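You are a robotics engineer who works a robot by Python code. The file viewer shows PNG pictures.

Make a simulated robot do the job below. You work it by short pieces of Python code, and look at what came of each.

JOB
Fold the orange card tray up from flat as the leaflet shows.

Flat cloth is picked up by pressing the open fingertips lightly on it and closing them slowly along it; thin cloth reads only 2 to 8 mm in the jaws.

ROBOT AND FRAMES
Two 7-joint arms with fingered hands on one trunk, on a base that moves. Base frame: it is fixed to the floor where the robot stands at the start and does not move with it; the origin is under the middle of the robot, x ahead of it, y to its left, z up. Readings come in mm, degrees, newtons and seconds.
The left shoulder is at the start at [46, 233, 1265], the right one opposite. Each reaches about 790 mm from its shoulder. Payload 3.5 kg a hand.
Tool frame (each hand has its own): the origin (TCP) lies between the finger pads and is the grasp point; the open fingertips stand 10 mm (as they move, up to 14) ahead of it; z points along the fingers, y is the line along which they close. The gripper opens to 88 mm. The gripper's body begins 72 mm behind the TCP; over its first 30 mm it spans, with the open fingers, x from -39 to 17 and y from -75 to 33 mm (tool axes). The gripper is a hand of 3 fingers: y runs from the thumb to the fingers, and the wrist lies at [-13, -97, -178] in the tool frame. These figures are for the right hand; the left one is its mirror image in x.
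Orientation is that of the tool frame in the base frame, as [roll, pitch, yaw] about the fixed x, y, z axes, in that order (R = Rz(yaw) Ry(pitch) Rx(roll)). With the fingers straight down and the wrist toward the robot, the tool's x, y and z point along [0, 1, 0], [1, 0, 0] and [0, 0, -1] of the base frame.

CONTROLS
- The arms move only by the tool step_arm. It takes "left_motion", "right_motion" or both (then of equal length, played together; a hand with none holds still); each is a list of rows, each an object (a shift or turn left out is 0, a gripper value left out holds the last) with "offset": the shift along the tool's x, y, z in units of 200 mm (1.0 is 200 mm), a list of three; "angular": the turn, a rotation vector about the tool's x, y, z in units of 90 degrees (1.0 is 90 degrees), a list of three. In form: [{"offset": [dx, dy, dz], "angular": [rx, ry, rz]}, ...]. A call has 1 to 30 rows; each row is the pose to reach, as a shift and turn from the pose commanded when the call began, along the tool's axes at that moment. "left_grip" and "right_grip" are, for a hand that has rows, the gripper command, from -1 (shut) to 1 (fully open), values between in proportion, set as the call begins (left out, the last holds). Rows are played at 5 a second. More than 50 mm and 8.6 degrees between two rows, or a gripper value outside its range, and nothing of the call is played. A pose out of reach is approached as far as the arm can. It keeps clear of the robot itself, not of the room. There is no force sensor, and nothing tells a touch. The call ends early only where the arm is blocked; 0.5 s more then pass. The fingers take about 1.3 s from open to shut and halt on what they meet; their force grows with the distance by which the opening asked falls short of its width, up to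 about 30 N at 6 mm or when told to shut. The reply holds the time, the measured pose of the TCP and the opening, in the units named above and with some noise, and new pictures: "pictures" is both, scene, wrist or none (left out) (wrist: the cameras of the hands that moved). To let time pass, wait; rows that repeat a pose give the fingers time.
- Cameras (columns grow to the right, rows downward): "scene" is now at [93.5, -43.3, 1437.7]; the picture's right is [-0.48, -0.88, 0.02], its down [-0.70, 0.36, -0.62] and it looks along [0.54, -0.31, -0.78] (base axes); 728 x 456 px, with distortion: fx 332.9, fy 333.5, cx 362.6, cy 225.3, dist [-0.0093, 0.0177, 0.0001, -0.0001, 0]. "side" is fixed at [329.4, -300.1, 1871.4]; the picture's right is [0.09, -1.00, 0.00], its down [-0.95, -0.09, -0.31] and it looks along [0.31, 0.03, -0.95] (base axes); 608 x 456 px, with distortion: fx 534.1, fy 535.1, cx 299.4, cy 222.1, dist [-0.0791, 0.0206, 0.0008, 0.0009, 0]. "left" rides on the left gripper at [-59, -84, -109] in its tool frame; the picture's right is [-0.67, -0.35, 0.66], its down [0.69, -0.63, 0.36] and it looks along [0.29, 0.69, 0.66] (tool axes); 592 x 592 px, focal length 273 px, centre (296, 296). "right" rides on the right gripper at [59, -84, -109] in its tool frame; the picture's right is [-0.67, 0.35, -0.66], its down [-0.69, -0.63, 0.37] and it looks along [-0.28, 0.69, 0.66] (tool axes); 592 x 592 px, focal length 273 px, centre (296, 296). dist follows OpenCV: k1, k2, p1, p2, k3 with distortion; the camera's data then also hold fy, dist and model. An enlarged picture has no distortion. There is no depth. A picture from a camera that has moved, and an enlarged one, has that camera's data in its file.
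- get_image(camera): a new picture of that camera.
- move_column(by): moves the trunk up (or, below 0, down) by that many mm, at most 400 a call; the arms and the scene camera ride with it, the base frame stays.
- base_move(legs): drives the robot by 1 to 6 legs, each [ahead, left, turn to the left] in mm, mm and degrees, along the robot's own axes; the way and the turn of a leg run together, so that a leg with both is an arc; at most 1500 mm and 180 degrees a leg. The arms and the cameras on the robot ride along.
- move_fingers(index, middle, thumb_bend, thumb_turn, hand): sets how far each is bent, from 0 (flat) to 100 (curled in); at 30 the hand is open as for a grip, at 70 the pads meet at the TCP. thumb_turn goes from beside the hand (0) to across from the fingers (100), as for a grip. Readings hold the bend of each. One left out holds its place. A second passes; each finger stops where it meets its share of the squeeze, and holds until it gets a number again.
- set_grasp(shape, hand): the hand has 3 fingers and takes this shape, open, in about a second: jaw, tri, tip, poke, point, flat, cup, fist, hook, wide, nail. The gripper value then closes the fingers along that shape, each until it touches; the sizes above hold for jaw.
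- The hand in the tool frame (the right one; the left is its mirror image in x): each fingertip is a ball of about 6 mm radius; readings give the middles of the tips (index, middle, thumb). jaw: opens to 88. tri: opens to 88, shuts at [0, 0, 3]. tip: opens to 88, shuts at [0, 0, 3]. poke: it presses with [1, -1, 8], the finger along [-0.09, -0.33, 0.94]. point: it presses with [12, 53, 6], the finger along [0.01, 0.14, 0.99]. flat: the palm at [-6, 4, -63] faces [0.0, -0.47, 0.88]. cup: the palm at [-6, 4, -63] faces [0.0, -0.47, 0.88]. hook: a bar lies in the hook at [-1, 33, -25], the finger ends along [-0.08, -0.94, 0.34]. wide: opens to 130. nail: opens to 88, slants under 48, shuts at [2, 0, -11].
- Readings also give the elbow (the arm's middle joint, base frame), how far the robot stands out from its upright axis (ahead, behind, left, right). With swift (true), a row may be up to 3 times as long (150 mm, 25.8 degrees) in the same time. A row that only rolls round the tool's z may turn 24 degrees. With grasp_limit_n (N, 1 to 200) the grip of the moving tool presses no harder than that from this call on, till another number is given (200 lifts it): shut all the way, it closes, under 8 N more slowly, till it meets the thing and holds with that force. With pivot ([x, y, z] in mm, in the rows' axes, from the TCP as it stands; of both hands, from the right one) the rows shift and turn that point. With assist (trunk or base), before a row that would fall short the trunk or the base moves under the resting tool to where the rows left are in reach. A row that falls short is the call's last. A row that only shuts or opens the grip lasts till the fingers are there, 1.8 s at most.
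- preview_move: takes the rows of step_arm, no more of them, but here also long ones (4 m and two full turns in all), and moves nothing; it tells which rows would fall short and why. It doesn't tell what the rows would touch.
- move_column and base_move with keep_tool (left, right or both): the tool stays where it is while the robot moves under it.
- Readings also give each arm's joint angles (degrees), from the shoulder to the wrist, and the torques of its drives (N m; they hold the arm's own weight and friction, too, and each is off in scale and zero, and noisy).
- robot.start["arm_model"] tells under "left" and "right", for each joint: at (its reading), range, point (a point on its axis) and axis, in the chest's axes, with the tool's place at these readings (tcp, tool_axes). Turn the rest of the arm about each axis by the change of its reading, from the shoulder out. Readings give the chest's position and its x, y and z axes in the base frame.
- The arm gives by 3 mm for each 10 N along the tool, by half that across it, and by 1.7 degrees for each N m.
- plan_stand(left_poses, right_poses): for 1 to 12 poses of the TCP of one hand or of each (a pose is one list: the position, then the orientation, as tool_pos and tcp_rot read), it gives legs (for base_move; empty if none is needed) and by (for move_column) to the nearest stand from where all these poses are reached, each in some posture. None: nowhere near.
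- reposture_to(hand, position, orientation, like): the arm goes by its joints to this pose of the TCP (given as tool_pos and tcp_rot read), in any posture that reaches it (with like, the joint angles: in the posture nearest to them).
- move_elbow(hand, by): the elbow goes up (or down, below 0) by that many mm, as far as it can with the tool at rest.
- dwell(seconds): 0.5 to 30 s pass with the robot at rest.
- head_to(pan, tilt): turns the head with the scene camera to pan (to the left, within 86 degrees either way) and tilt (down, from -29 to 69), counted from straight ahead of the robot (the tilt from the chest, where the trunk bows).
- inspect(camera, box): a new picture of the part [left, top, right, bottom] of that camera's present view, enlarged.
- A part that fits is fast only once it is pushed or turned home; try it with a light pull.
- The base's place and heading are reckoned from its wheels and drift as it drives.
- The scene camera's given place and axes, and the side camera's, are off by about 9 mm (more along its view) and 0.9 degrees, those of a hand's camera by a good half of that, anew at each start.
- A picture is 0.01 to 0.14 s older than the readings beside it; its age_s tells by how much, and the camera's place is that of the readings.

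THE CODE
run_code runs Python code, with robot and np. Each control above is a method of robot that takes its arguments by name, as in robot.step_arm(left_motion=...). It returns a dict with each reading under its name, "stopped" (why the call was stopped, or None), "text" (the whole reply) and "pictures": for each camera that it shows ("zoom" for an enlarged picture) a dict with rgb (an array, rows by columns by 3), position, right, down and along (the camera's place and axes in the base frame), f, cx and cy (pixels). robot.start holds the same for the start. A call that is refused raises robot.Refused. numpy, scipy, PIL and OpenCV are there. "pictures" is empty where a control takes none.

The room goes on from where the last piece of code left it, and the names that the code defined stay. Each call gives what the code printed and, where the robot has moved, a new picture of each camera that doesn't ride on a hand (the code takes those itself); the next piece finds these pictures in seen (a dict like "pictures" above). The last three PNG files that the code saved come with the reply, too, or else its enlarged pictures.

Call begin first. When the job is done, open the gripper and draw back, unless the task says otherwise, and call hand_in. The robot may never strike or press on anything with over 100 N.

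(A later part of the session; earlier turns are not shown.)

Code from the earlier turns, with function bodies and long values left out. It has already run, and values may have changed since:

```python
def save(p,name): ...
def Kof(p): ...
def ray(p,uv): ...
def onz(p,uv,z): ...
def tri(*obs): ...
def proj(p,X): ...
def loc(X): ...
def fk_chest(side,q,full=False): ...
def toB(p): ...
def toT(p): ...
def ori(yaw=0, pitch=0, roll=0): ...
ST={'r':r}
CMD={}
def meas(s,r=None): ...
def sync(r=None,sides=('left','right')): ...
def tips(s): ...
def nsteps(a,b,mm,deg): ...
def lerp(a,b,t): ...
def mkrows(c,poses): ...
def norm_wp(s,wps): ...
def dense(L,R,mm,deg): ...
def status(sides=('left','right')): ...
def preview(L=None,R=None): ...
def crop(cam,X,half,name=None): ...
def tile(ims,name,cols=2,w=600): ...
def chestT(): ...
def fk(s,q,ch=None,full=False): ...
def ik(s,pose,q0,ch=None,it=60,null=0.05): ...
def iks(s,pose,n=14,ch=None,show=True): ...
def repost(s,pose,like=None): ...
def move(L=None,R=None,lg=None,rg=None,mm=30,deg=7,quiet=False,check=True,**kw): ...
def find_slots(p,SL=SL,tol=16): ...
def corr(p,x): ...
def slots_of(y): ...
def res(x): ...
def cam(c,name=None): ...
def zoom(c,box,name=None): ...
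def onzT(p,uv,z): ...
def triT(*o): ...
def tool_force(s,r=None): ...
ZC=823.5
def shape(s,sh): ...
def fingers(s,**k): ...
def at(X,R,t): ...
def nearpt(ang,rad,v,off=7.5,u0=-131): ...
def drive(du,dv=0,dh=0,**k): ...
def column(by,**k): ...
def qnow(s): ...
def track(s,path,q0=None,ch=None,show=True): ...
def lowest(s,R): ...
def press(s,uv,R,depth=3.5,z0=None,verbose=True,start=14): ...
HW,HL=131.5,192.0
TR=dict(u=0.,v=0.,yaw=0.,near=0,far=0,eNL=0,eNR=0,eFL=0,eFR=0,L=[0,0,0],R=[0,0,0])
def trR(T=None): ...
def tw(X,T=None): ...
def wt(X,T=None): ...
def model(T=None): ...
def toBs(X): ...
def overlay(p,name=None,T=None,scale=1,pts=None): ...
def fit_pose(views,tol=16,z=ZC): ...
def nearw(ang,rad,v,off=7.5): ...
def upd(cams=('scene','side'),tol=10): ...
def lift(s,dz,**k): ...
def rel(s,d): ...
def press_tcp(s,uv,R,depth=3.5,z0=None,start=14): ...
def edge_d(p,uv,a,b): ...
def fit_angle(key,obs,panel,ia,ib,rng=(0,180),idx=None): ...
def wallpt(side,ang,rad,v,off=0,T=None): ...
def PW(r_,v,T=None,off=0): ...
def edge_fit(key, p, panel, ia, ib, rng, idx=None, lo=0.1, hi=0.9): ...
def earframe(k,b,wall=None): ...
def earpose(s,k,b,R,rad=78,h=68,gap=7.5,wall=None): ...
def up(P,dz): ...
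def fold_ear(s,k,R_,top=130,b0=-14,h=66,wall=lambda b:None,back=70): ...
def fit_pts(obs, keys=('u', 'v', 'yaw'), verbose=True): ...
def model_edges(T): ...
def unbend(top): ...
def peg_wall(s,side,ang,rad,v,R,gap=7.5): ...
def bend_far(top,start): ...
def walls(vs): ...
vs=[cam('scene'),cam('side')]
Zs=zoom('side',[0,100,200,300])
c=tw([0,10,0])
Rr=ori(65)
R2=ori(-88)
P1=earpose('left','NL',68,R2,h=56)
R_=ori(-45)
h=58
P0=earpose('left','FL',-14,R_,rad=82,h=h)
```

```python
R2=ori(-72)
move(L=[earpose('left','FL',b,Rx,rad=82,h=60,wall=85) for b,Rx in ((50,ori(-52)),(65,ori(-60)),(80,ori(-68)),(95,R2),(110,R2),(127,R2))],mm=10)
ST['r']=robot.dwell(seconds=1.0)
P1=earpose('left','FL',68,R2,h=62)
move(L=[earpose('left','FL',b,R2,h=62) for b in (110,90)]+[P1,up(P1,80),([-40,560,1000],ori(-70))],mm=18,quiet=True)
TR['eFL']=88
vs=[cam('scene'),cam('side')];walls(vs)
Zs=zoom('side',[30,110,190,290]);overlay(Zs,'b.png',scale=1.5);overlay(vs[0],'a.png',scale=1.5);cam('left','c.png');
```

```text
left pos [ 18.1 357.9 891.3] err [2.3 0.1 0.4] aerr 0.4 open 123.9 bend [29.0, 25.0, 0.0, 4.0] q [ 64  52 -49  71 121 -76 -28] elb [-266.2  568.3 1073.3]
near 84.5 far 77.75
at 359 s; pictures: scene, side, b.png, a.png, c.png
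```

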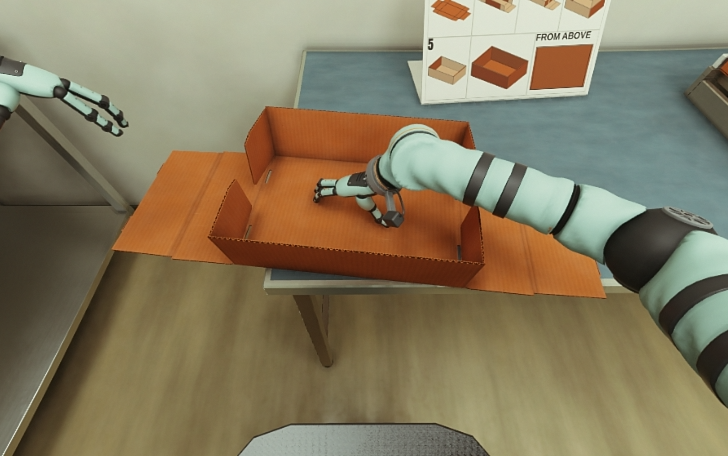

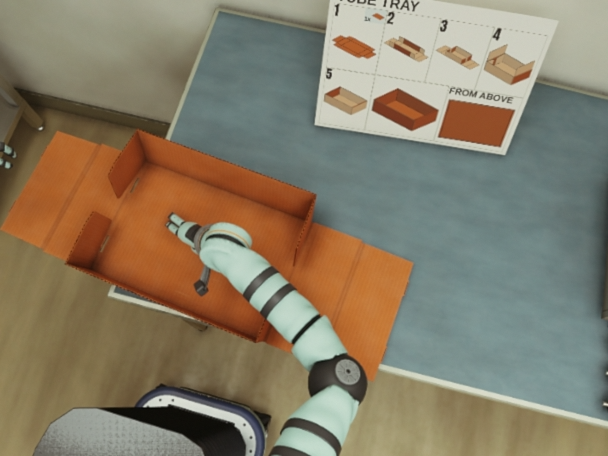

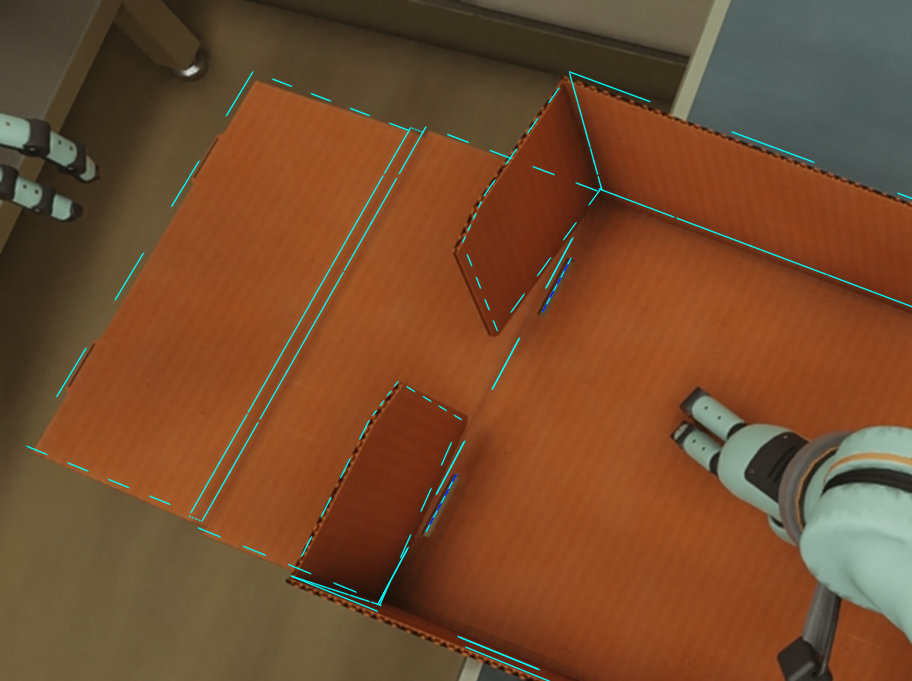

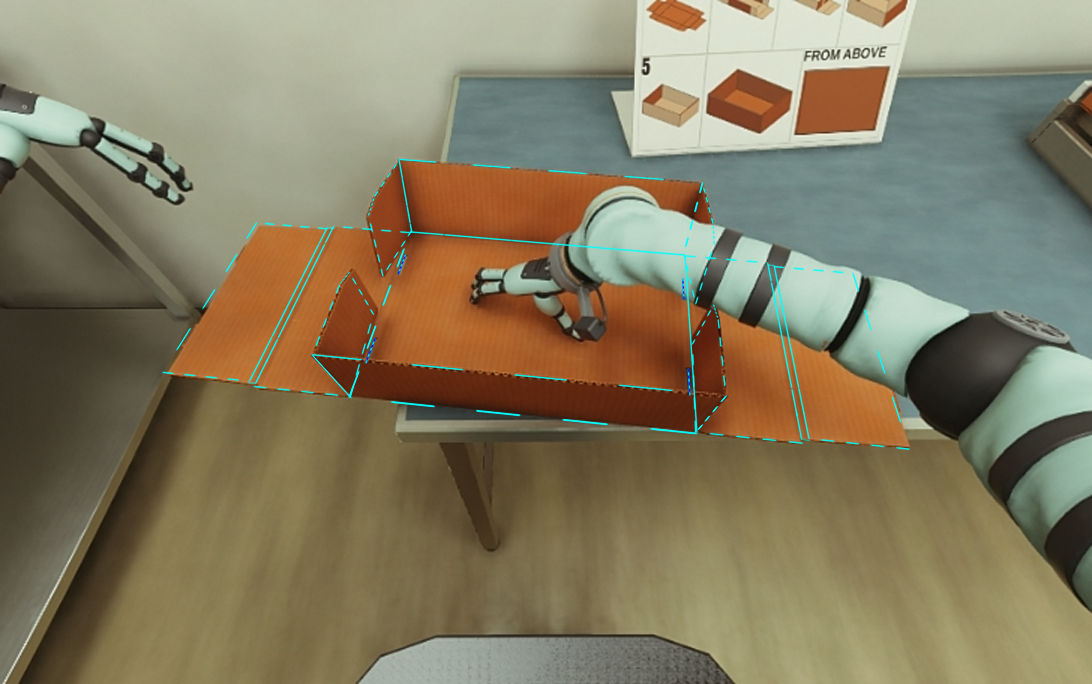

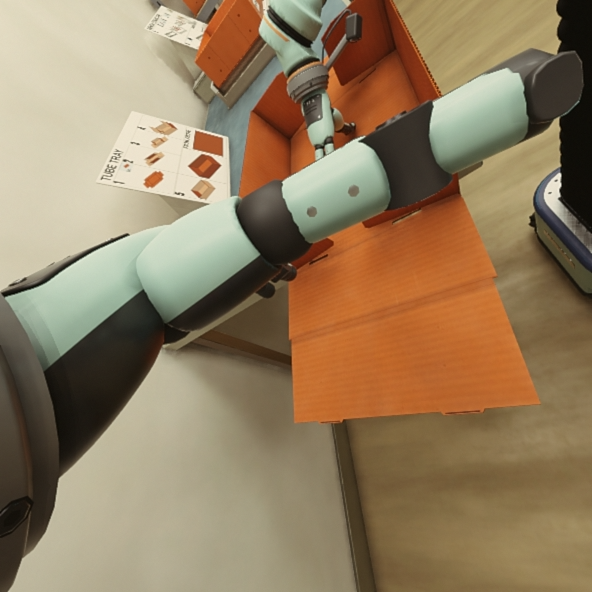

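```python
EH,SW,FH=109.5,7.5,106
TR['far']=80;TR['eFL']=86;TR['eNL']=89;TR['eNR']=90;TR['eFR']=89
Lc=cam('left')
fit_pts([(Lc,(293,422),'L2',1),(Lc,(540,403),'L2',2),(Lc,(497,276),'L0',2),(Lc,(289,339),'L0',1),(Zs,(254/1.5,80/1.5),'L2',1),(Zs,(35/1.5,451/1.5),'L2',2)],keys=('L0','L1'))
def endpt(k,th,phi,rad,u=0,off=9,T=None):
    sg=1 if k=='L' else -1
    D=lambda a:np.array([0,sg*np.cos(np.radians(a)),np.sin(np.radians(a))])
    o=np.array([u,sg*HL,ZC])+EH*D(th)+SW*D(th+phi/2)
    return tw(o+rad*D(th+phi)+off*D(th+phi-90),T)
def ewpt(k,th,rad,u=0,off=9,T=None):
    sg=1 if k=='L' else -1
    D=lambda a:np.array([0,sg*np.cos(np.radians(a)),np.sin(np.radians(a))])
    return tw(np.array([u,sg*HL,ZC])+rad*D(th)+off*D(th-90),T)
shape('left','flat')
ST['r']=robot.dwell(seconds=1.0);print(ST['r']['left_fingertips'])
tl=np.array(ST['r']['left_fingertips'][1]);Rl=ori(-65,8)
seq=[(-5,-3),(5,6),(15,14),(30,24),(45,30),(60,32),(75,34),(88,36)]
path=[at(endpt('L',0,0,140,-50,-60),Rl,tl),at(endpt('L',0,0,140,-50,50),Rl,tl),at(endpt('L',0,0,80,-50,50),Rl,tl)]+[at(endpt('L',a,b,78,-50),Rl,tl) for a,b in seq]
track('left',path);preview(L=path)
```

```text
{'L0': -0.9, 'L1': -2.2} rms 2.1
left flat [3.0, 0.0, 70.0, 0.0] [[-8.7, 78.2, -18.3], [8.7, 87.8, -15.5], [-32.9, 48.1, -39.1]]
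[[-9.3, 81.0, -20.3], [9.0, 86.8, -14.8], [-32.9, 48.1, -39.1]]
   [-89. 689. 857.] [  37   64  -10   41  141 -109  -59] err 0 marg 23 [-369.  649. 1050.]
   [-89. 689. 747.] [  42   49   13   19  111 -109  -77] err 17 marg 17 [-332.  605. 1015.]
   [-96. 629. 747.] [  30   42   17   46  110 -108  -62] err 0 marg 44 [-375.  593.  960.]
   [-96. 625. 767.] [  28   43   17   53  113 -110  -56] err 0 marg 51 [-384.  597.  958.]
   [-96. 627. 813.] [  27   47   15   60  119 -113  -47] err 0 marg 45 [-393.  614.  971.]
   [-97. 617. 858.] [  25   52   12   69  125 -112  -40] err 0 marg 39 [-404.  631.  986.]
   [-101.  586.  914.] [  23   58   10   81  131 -109  -29] err 0 marg 33 [-415.  650. 1007.]
   [-106.  543.  954.] [  23   62    7   92  132 -103  -21] err 0 marg 32 [-418.  660. 1024.]
   [-112.  496.  977.] [ 25  64   4 101 130 -98 -14] err 0 marg 34 [-413.  663. 1034.]
   [-118.  445.  987.] [ 28  65  -1 109 125 -92  -6] err 0 marg 35 [-402.  661. 1039.]
   [-123.  399.  983.] [ 31  63  -8 114 119 -87   0] err 0 marg 30 [-389.  654. 1037.]
left hand would fall short: row 2 (row 2: the arm is stretched; short by 37.0 mm and 0.0 degrees; another posture of the arm reaches the last pose; with assist the robot looks for a place from which the rows are in reach)
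left fingertips at the last pose, as now bent (base frame): [[579.0, 83.0, 1015.0], [599.0, 81.0, 1009.0], [546.0, 110.0, 1029.0]]
at 361 s; pictures: scene, side
```

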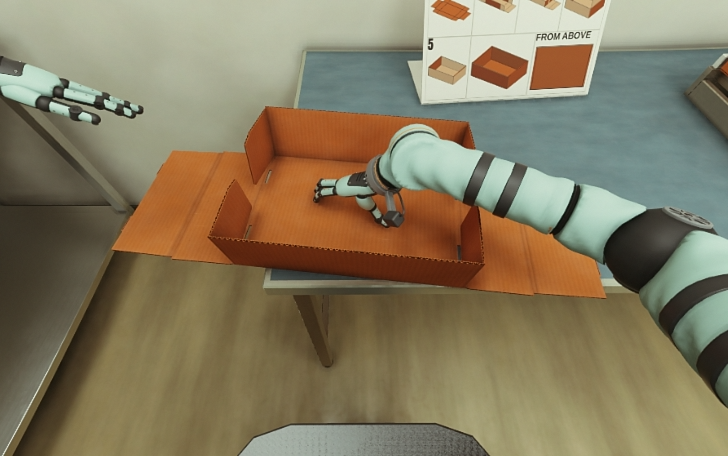

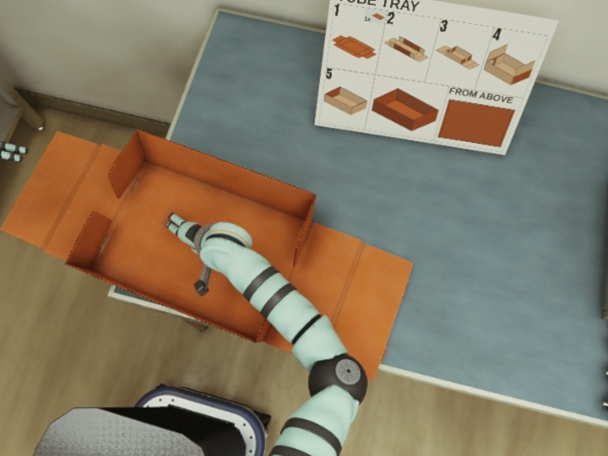

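```python
uu=-75
move(L=[at(endpt('L',0,0,128,uu,-60),Rl,tl),at(endpt('L',0,0,128,uu,38),Rl,tl),at(endpt('L',0,0,80,uu,38),Rl,tl)],mm=22,quiet=True)
move(L=[at(endpt('L',a,b,78,uu),Rl,tl) for a,b in seq[:5]],mm=11)
TR['L']=[45,15,15]
overlay(cam('scene'),'a.png',scale=1.3);overlay(cam('right'),'b.png');overlay(cam('left'),'c.png');
```

```text
left pos [-129.1  545.5  954.5] err [ 1.9 -0.2  0.8] aerr 0.2 open 80.6 bend [0.0, 0.0, 70.0, 0.0] q [ 16  82  -5  96 143 -79 -37] elb [-454.8  693.6 1109. ]
at 370 s; pictures: scene, side, a.png, b.png, c.png
```

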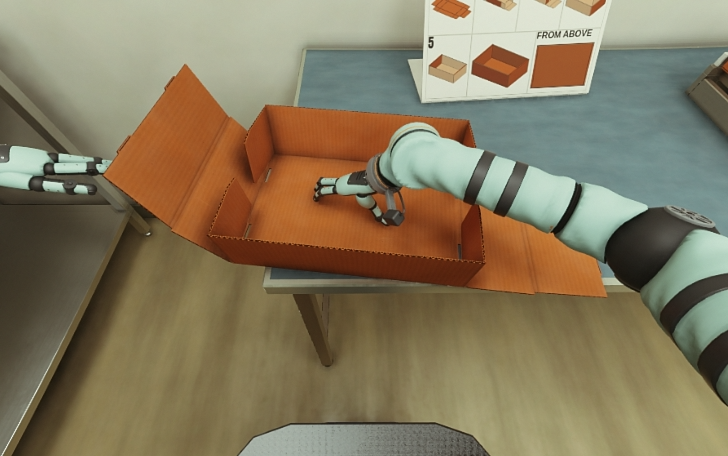

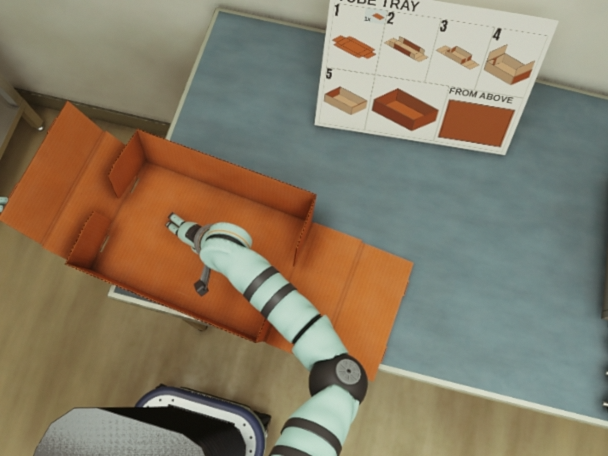

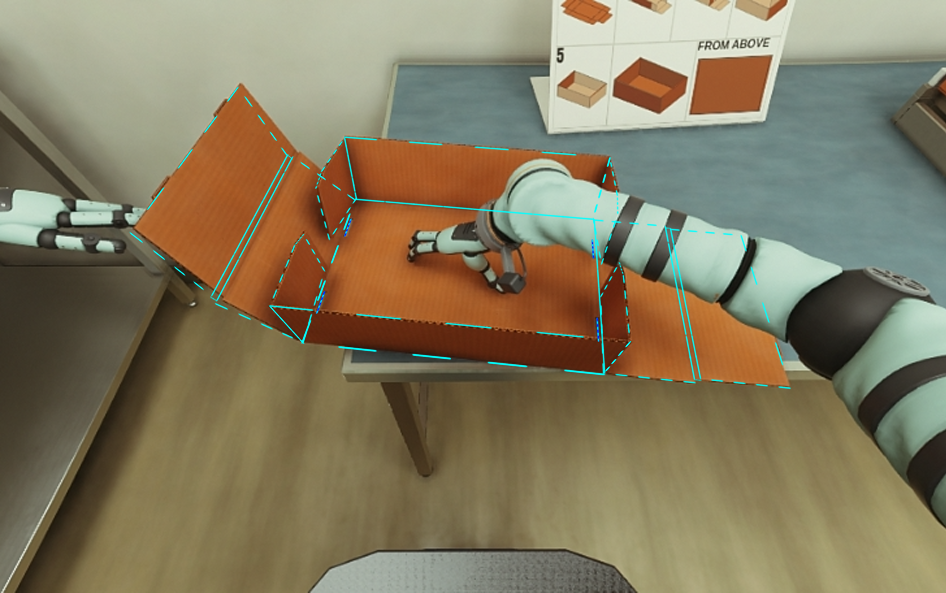

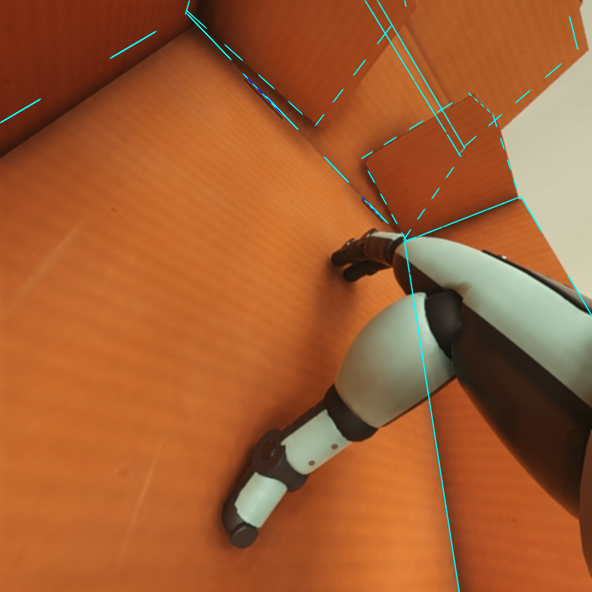

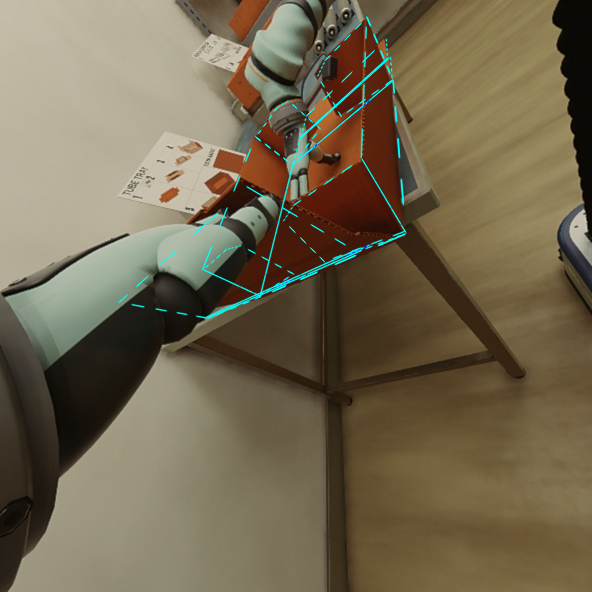

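```python
move(L=[at(endpt('L',a,b,78,uu),Rl,tl) for a,b in ((62,20),(72,20),(82,20),(89,21))],mm=10)
TR['L']=[89,10,10]
overlay(cam('scene'),'a.png',scale=1.3);z=zoom('scene',[170,60,380,280],'b.png');cam('right','c.png');
```

```text
left pos [-144.4  419.   991.9] err [1.6 0.1 1.9] aerr 0.2 open 80.6 bend [1.0, 0.0, 70.0, 0.0] q [ 29  83 -15 118 128 -67 -13] elb [-421.6  688.1 1122.3]
at 374 s; pictures: scene, side, a.png, b.png, c.png
```

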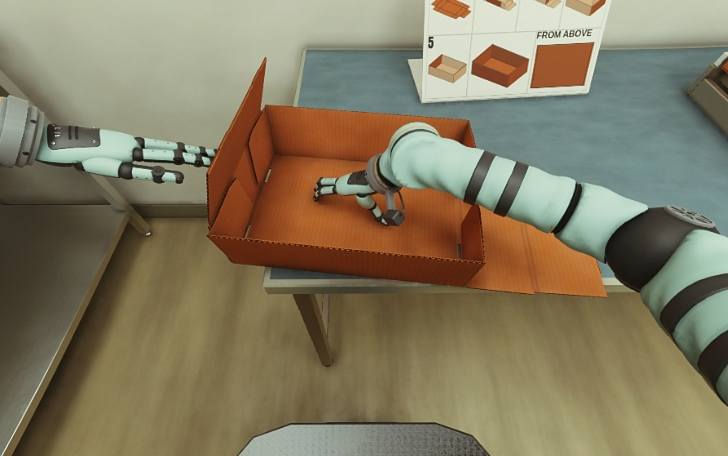

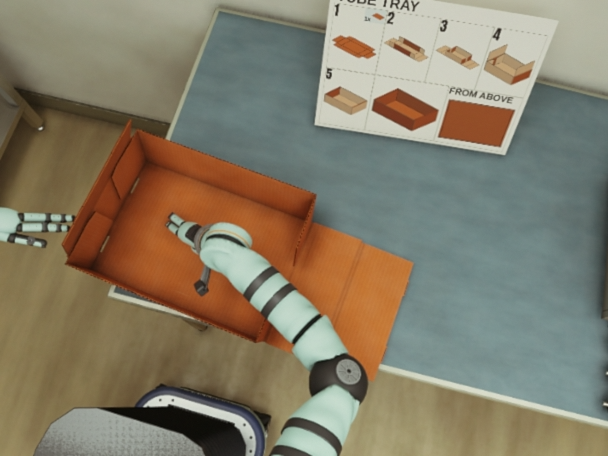

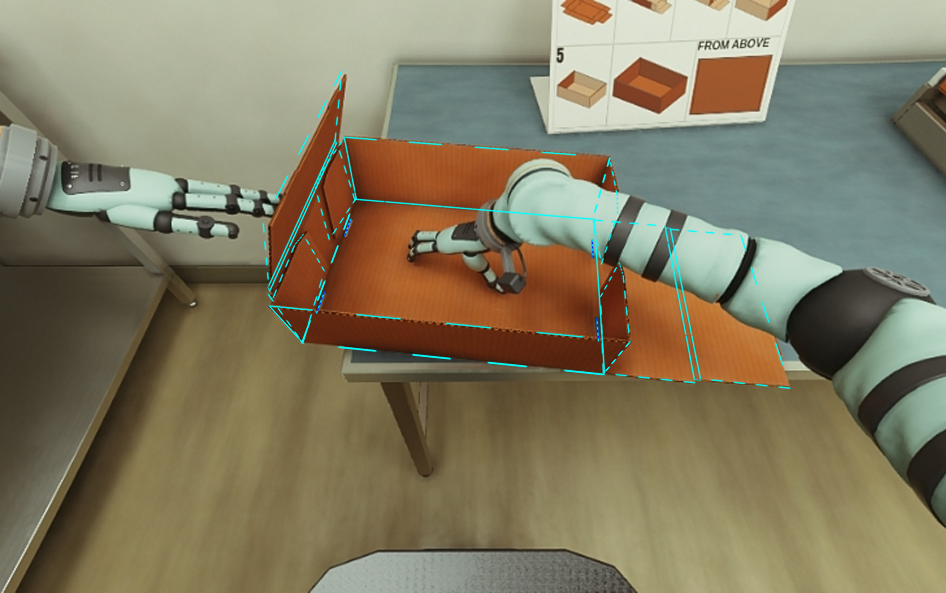

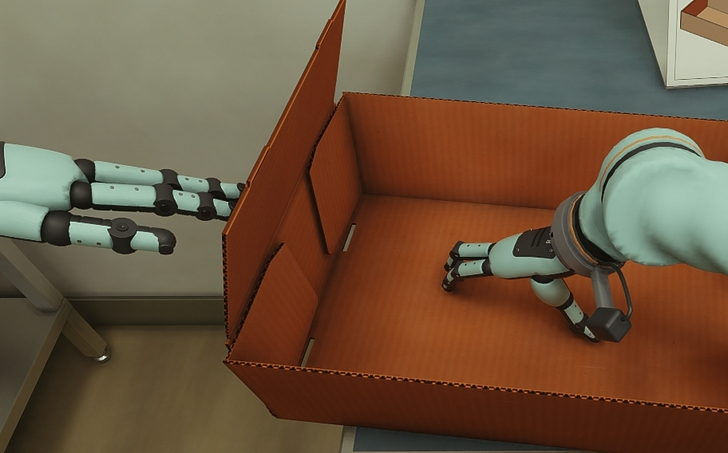

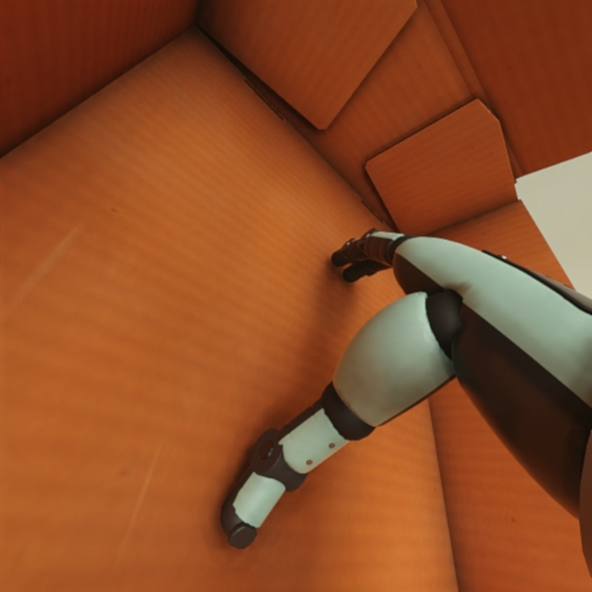

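```python
move(L=[at(endpt('L',a,b,78,uu),Rl,tl) for a,b in ((75,15),(60,8),(45,0),(35,0))],mm=16,quiet=True)
move(L=[rel('left',[0,30,60]),(CMD['left'][0]+[0,0,170],ori(-65,0))],quiet=True)
shape('left','wide')
move(R=[rel('right',[0,0,130]),([-120,-200,1000],ori(60))],quiet=True)
shape('right','flat')
vs=[cam('scene'),cam('side')];fit_pose(vs,8);walls(vs)
TR['L']=[55,2,2]
overlay(vs[0],'a.png',scale=1.5);overlay(vs[1],'b.png',scale=1.5);overlay(cam('right'),'c.png');status()
```

```text
left wide [13.0, 15.0, 0.0, 100.0] [[-4.9, 70.6, -11.7], [8.4, 70.7, -10.2], [-0.3, -71.0, -12.9]]
right flat [0.0, 0.0, 70.0, 2.0] [[9.5, 80.7, -19.7], [-9.8, 89.0, -16.1], [33.9, 46.7, -39.3]]
fit [-48.5 164.2  -6.3] 2 rms 0.1
near 84.75 far 77.75
left pos [-122.2  598.6 1071.2] err [ 2.2 -1.5 -0. ] aerr 0.2 open 129.9 bend [13.0, 15.0, 0.0, 100.0] q [  36   92  -12   85  156 -102  -26] elb [-432.3  687.3 1180.4]
right pos [-122.  -201.8  999.8] err [-2.  -1.8 -0.2] aerr 0.4 open 0.0 bend [0.0, 0.0, 70.0, 2.0] q [ 42  94 -33 103 141 -71 -26] elb [-439.2 -368.2 1185.1]
at 386 s; pictures: scene, side, a.png, b.png, c.png
```

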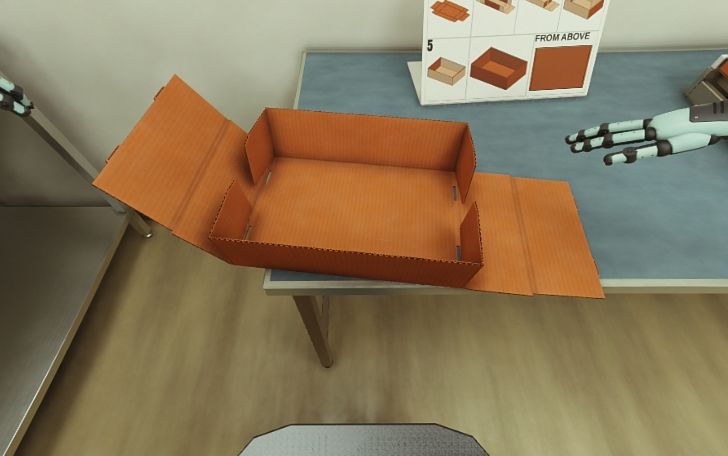

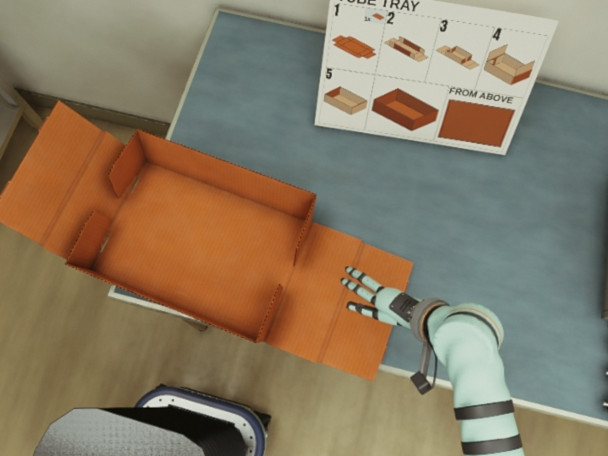

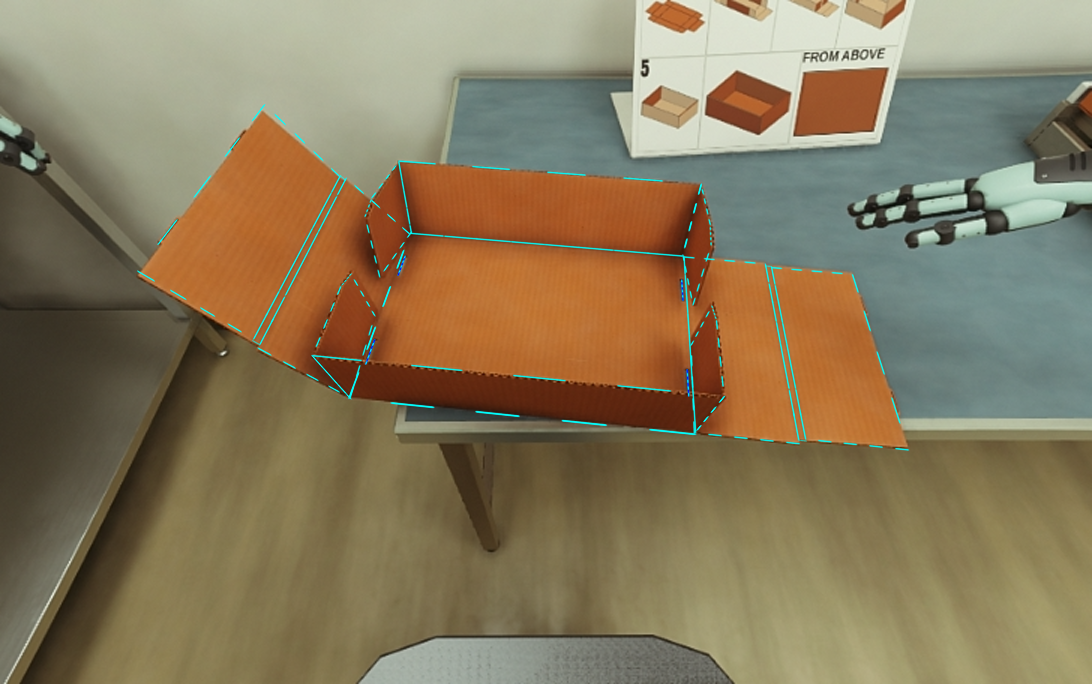

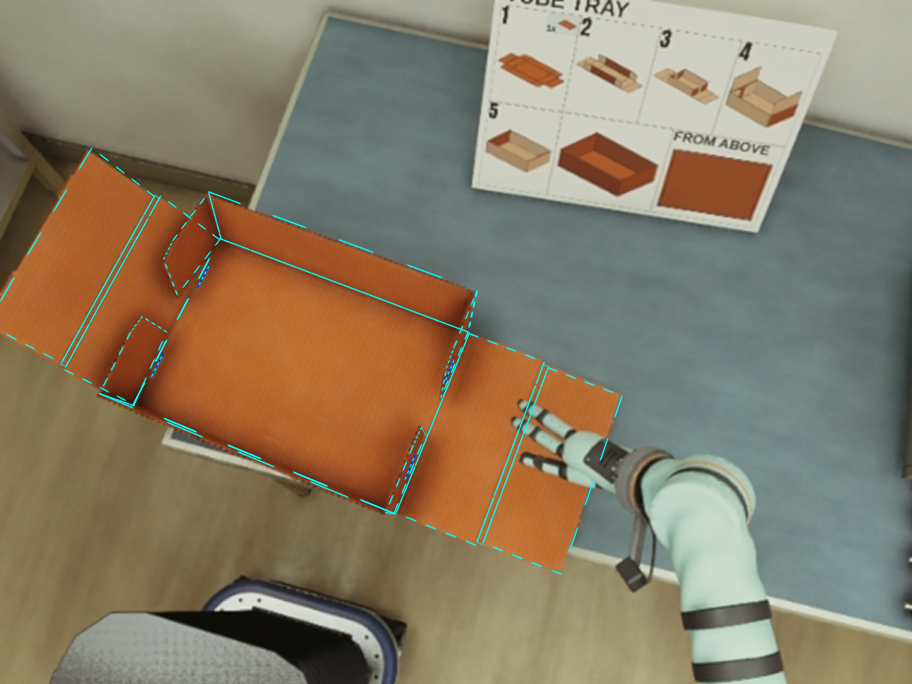

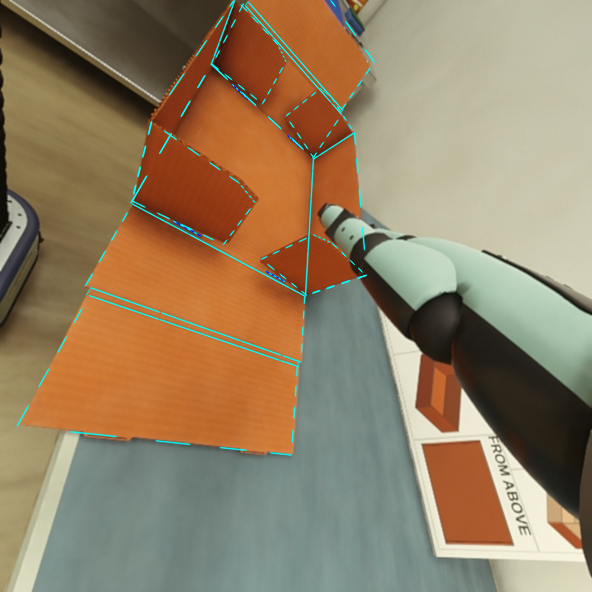

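```python
TR['far']=79;TR['L']=[54,2,2]
Rc=cam('right')
print('corner',onzT(Rc,(19,425),ZC),'table edge',onzT(Rc,(64,433),820.5),onzT(Rc,(2,572),820.5),onzT(Rc,(58,433),820.5))
c=tw([10,20,0]);Rl=ori(-60)
move(L=[([-120,420,1110],Rl),([c[0]-20,c[1]+20,1060],Rl),([c[0],c[1],950],Rl)],quiet=True)
press_tcp('left',c[:2],Rl,depth=7.5)
tm=np.array(ST['r']['right_fingertips'][1]);Rr=ori(62,8)
move(R=[at([-240,-245,900],Rr,tm),at([-240,-245,802],Rr,tm)],quiet=True)
move(R=[at([-211,-215,802],Rr,tm)],mm=8)
print(tips('right'))
cam('right','a.png');crop('side',[-210,-220,820],40,'b.png');
```

```text
corner [-219.8 -232.4  823.5] table edge [-193.5 -237.5  820.5] [-201.3 -311.9  820.5] [-197.  -237.4  820.5]
left press: e0 [ 2.5  0.2 -0.3] e [1.9 0.4 2.1] tips [[-3.7, 120.5, 827.9], [10.9, 126.2, 827.2], [-70.5, 245.1, 827.0]] dtq [-3.4 -1.  -1.8 -1.7 -0.  -0.5 -0.1] [13.0, 14.0, 0.0, 100.0]
right pos [-260.5 -288.8  772.7] err [-0.1 -2.2  0.4] aerr 0.2 open 0.0 bend [0.0, 0.0, 32.0, 0.0] q [-12  51  17  94 125 -91 -54] elb [-585.4 -318.8  968.6]
[[-232.7 -216.1  803.3]
 [-212.6 -217.3  802.3]
 [-270.4 -235.4  818.7]]
at 399 s; pictures: scene, side, a.png, b.png
```

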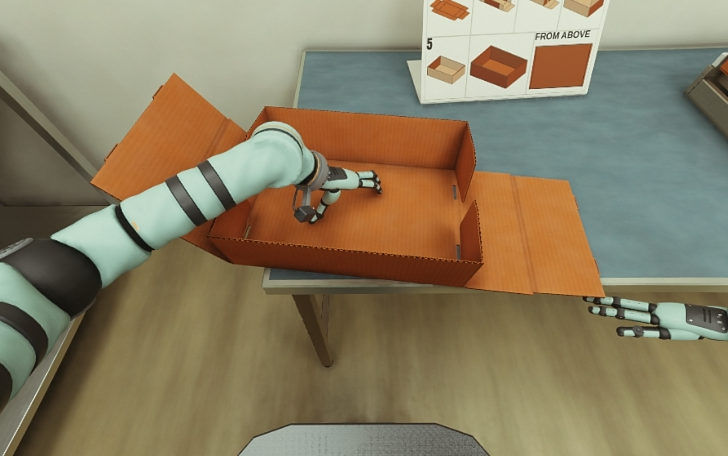

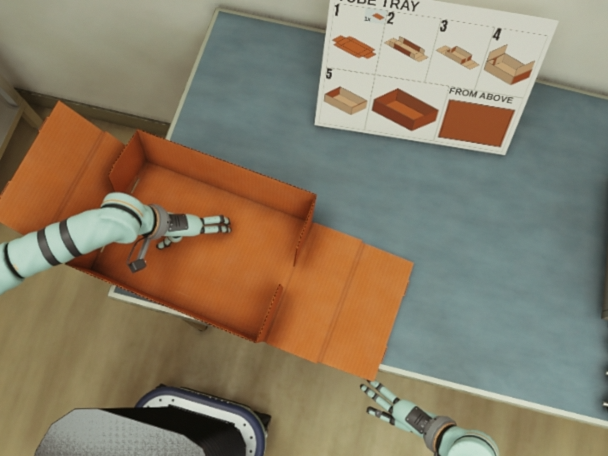

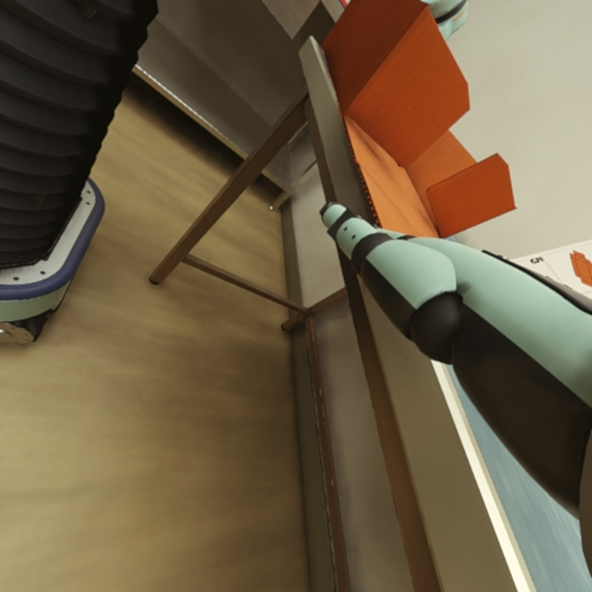

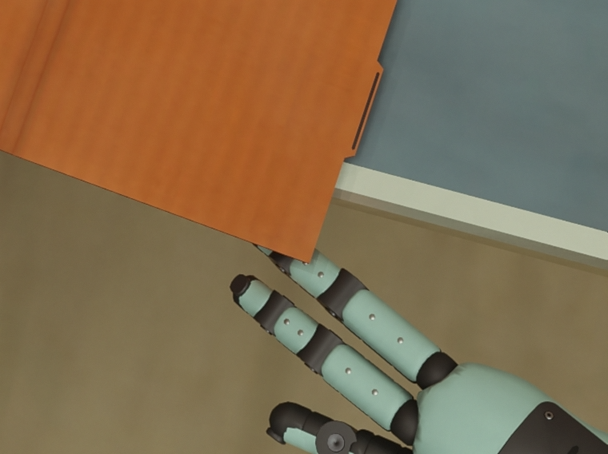

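```python
move(R=[at([-205,-213,803],Rr,tm),at([-205,-213,822],Rr,tm),at([-203,-212,842],Rr,tm)],mm=7)
print(tips('right'))
TR['R']=[6,2,2]
overlay(cam('right'),'a.png');crop('scene',[-190,-180,840],50,'b.png');
```

```text
right pos [-253.5 -284.7  813.7] err [-1.2 -1.1  1.4] aerr 0.3 open 0.0 bend [0.0, 0.0, 32.0, 0.0] q [-13  56  19  99 128 -90 -48] elb [-580.2 -333.5  991.8]
[[-225.5 -212.   844. ]
 [-205.  -212.5  842.4]
 [-263.2 -231.2  859.6]]
at 401 s; pictures: scene, side, a.png, b.png
```

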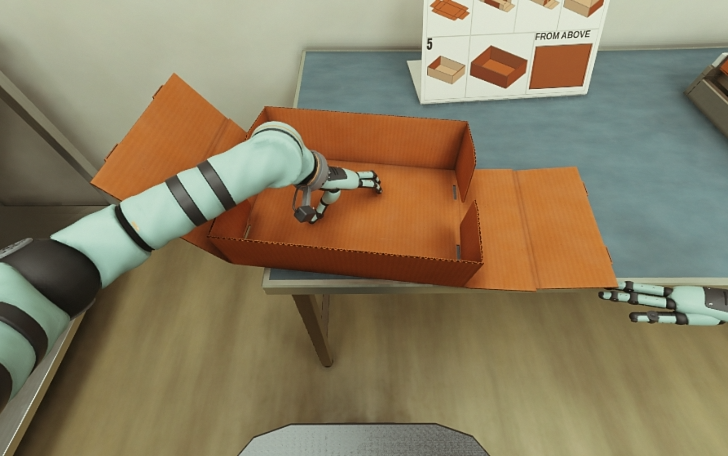

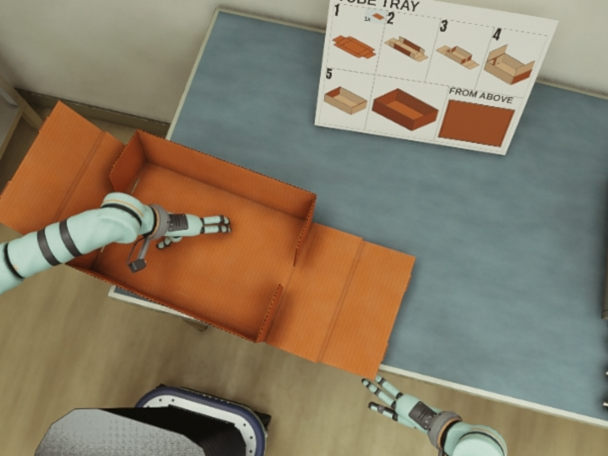

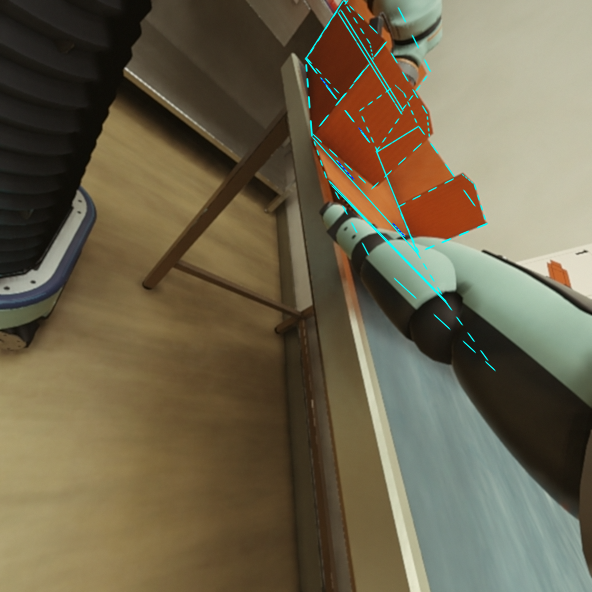

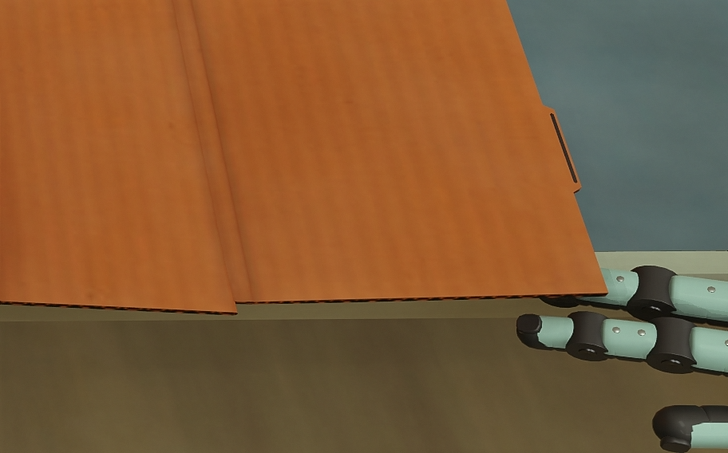

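```python
R2=ori(72,8)
move(R=[at(endpt('R',a,b,80,u_),Rx,tm) for a,b,u_,Rx in ((8,6,-104,Rr),(16,10,-98,Rr),(26,14,-88,Rr),(38,17,-75,R2),(50,19,-65,R2))],mm=10)
TR['R']=[50,10,10]
overlay(cam('scene'),'a.png',scale=1.2)
move(R=[at(endpt('R',a,b,78,-60),R2,tm) for a,b in ((62,20),(72,20),(82,20),(89,21))],mm=10)
TR['R']=[89,10,10]
z=zoom('scene',[380,60,620,300],'b.png');overlay(cam('left'),'c.png');
```

```text
right pos [-186.1 -208.5  955.6] err [-0.8 -0.6  0. ] aerr 0.3 open 80.8 bend [0.0, 0.0, 32.0, 0.0] q [  7  73  10 107 140 -92 -30] elb [-492.3 -372.3 1066.8]
right pos [-165.   -80.8  988.8] err [ 0.  -0.2  1.8] aerr 0.2 open 80.8 bend [0.0, 0.0, 32.0, 0.0] q [ 29  71  -9 120 127 -82  -8] elb [-416.6 -352.6 1064.9]
at 411 s; pictures: scene, side, a.png, b.png, c.png
```

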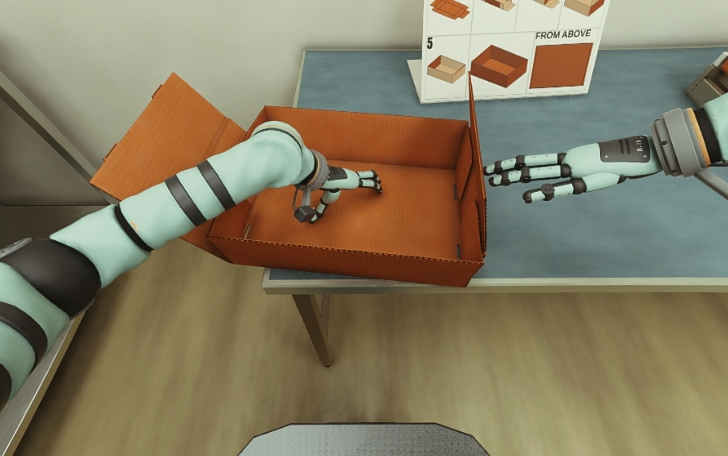

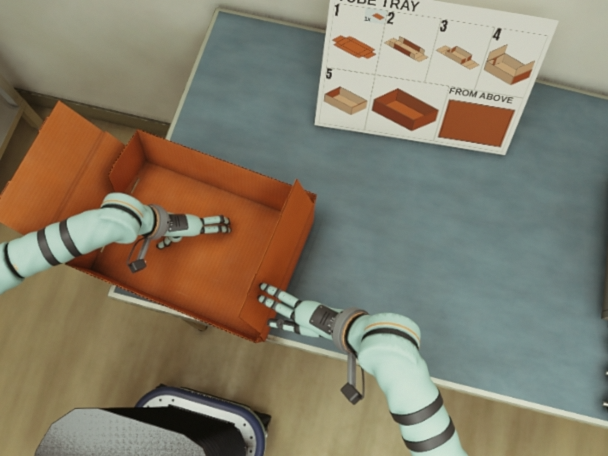

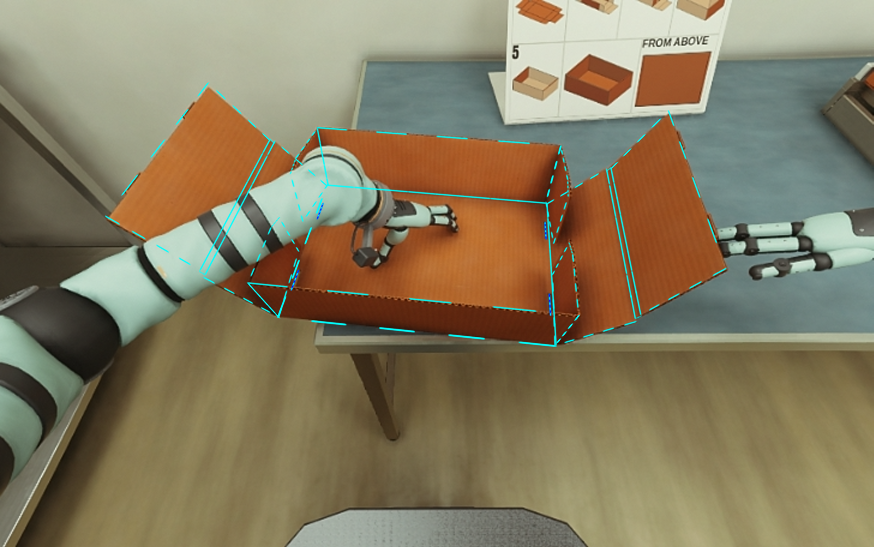

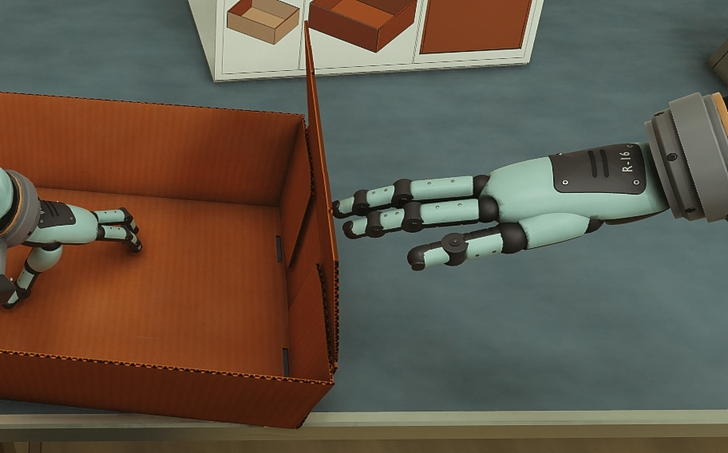

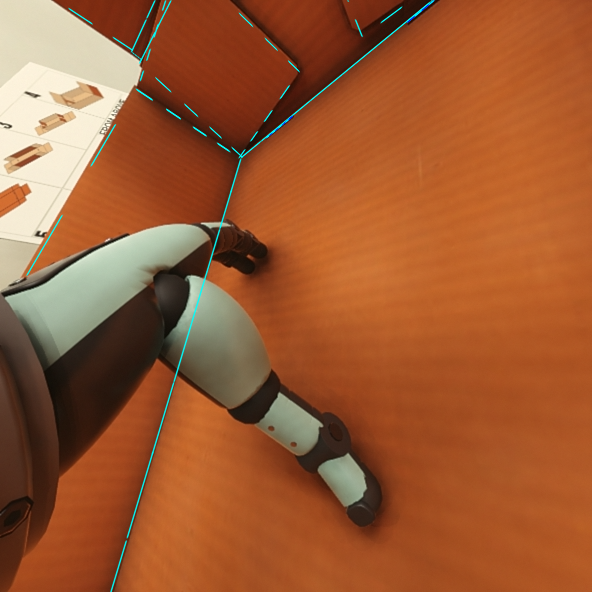

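```python
R3=ori(83,0)
move(R=[at(endpt('R',90,b,r_,u_,off=10),Rx,tm) for b,r_,u_,Rx in ((32,78,-55,R2),(45,77,-48,ori(76,5)),(58,75,-40,ori(80,2)))],mm=9)
TR['R']=[90,29,29]
overlay(zoom('scene',[380,60,620,300]),'a.png')
move(R=[at(endpt('R',90,b,r_,u_,off=10),Rx,tm) for b,r_,u_,Rx in ((70,73,-32,R3),(82,71,-25,ori(83,-4)),(92,69,-20,ori(83,-8)))],mm=9)
TR['R']=[90,46,46]
overlay(zoom('scene',[380,100,620,300]),'b.png');overlay(cam('left'),'c.png');
```

```text
right pos [-131.   -47.3  967.8] err [-1.9 -1.5  0.5] aerr 0.5 open 80.8 bend [0.0, 0.0, 32.0, 0.0] q [ 45  63 -24 111 125 -91  -8] elb [-352.8 -321.  1059.6]
right pos [-104.2  -37.9  944.4] err [-0.9  0.9  3.4] aerr 0.4 open 80.8 bend [0.0, 0.0, 32.0, 0.0] q [ 54  58 -34 103 121 -98  -6] elb [-316.1 -289.2 1067. ]
at 415 s; pictures: scene, side, a.png, b.png, c.png
```

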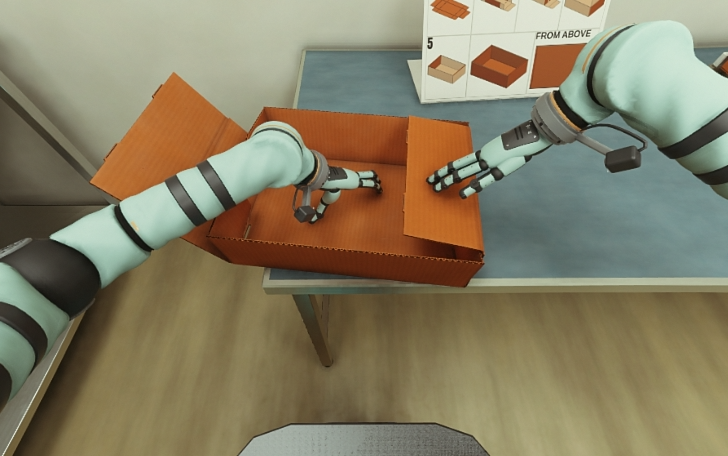

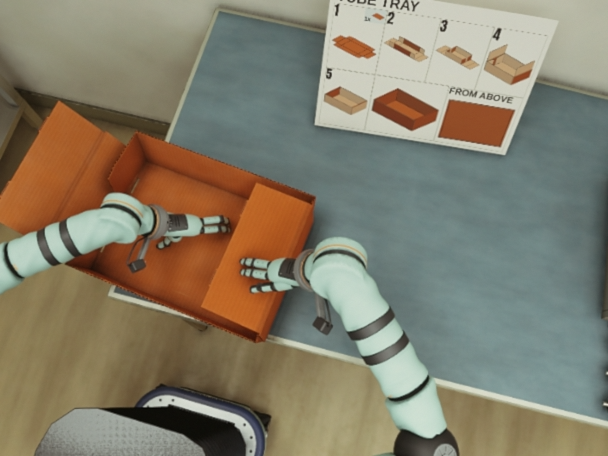

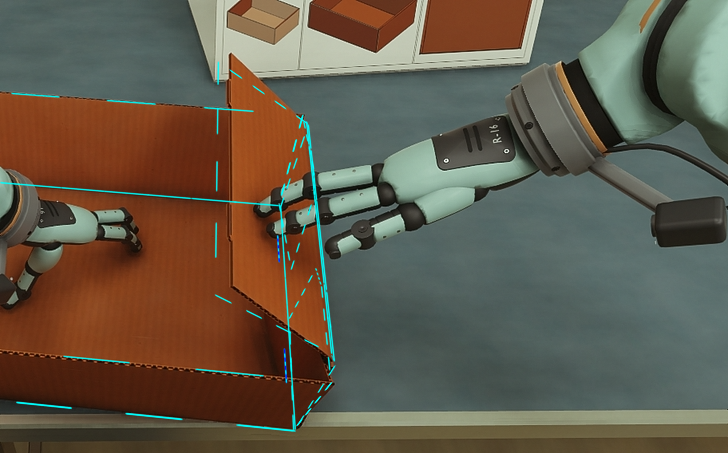

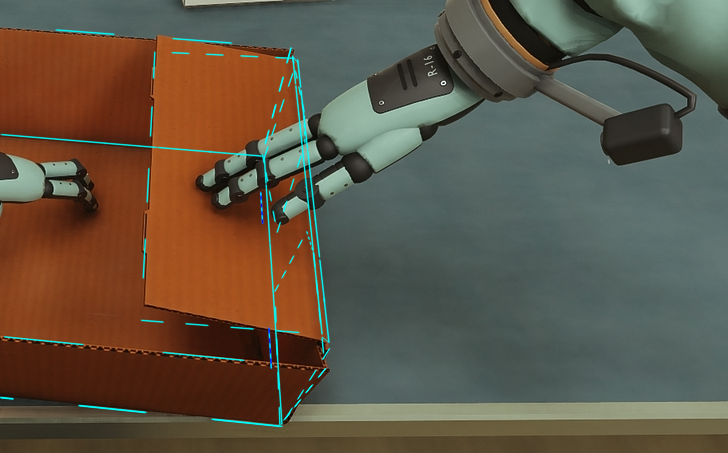

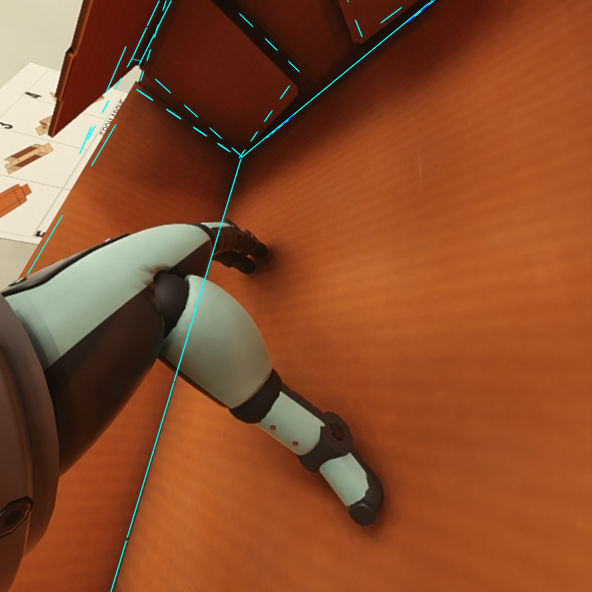

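```python
zoom('scene',[450,215,510,285],'a.png')
fingers('right',thumb_bend=0)
fingers('right',thumb_turn=100)
for i in range(4):
    ST['r']=robot.dwell(seconds=0.6)
    if ST['r']['right_bend'][3]>95: break
print(ST['r']['right_bend'],wt(tips('right')))
zoom('scene',[380,100,620,300],'b.png');
```

```text
right [0.0, 0.0, 9.0, 4.0] [[9.7, 81.4, -20.8], [-8.8, 88.9, -16.8], [90.0, -18.2, -64.2]]
right [0.0, 1.0, 9.0, 60.0] [[9.7, 81.4, -20.8], [-9.9, 88.3, -15.2], [49.5, -63.1, -19.7]]
[0.0, 1.0, 9.0, 94.0] [[ -40.7 -124.5  953.6]
 [ -21.  -118.5  948.5]
 [ -32.8 -270.   956.7]]
at 420 s; pictures: scene, side, a.png, b.png
```

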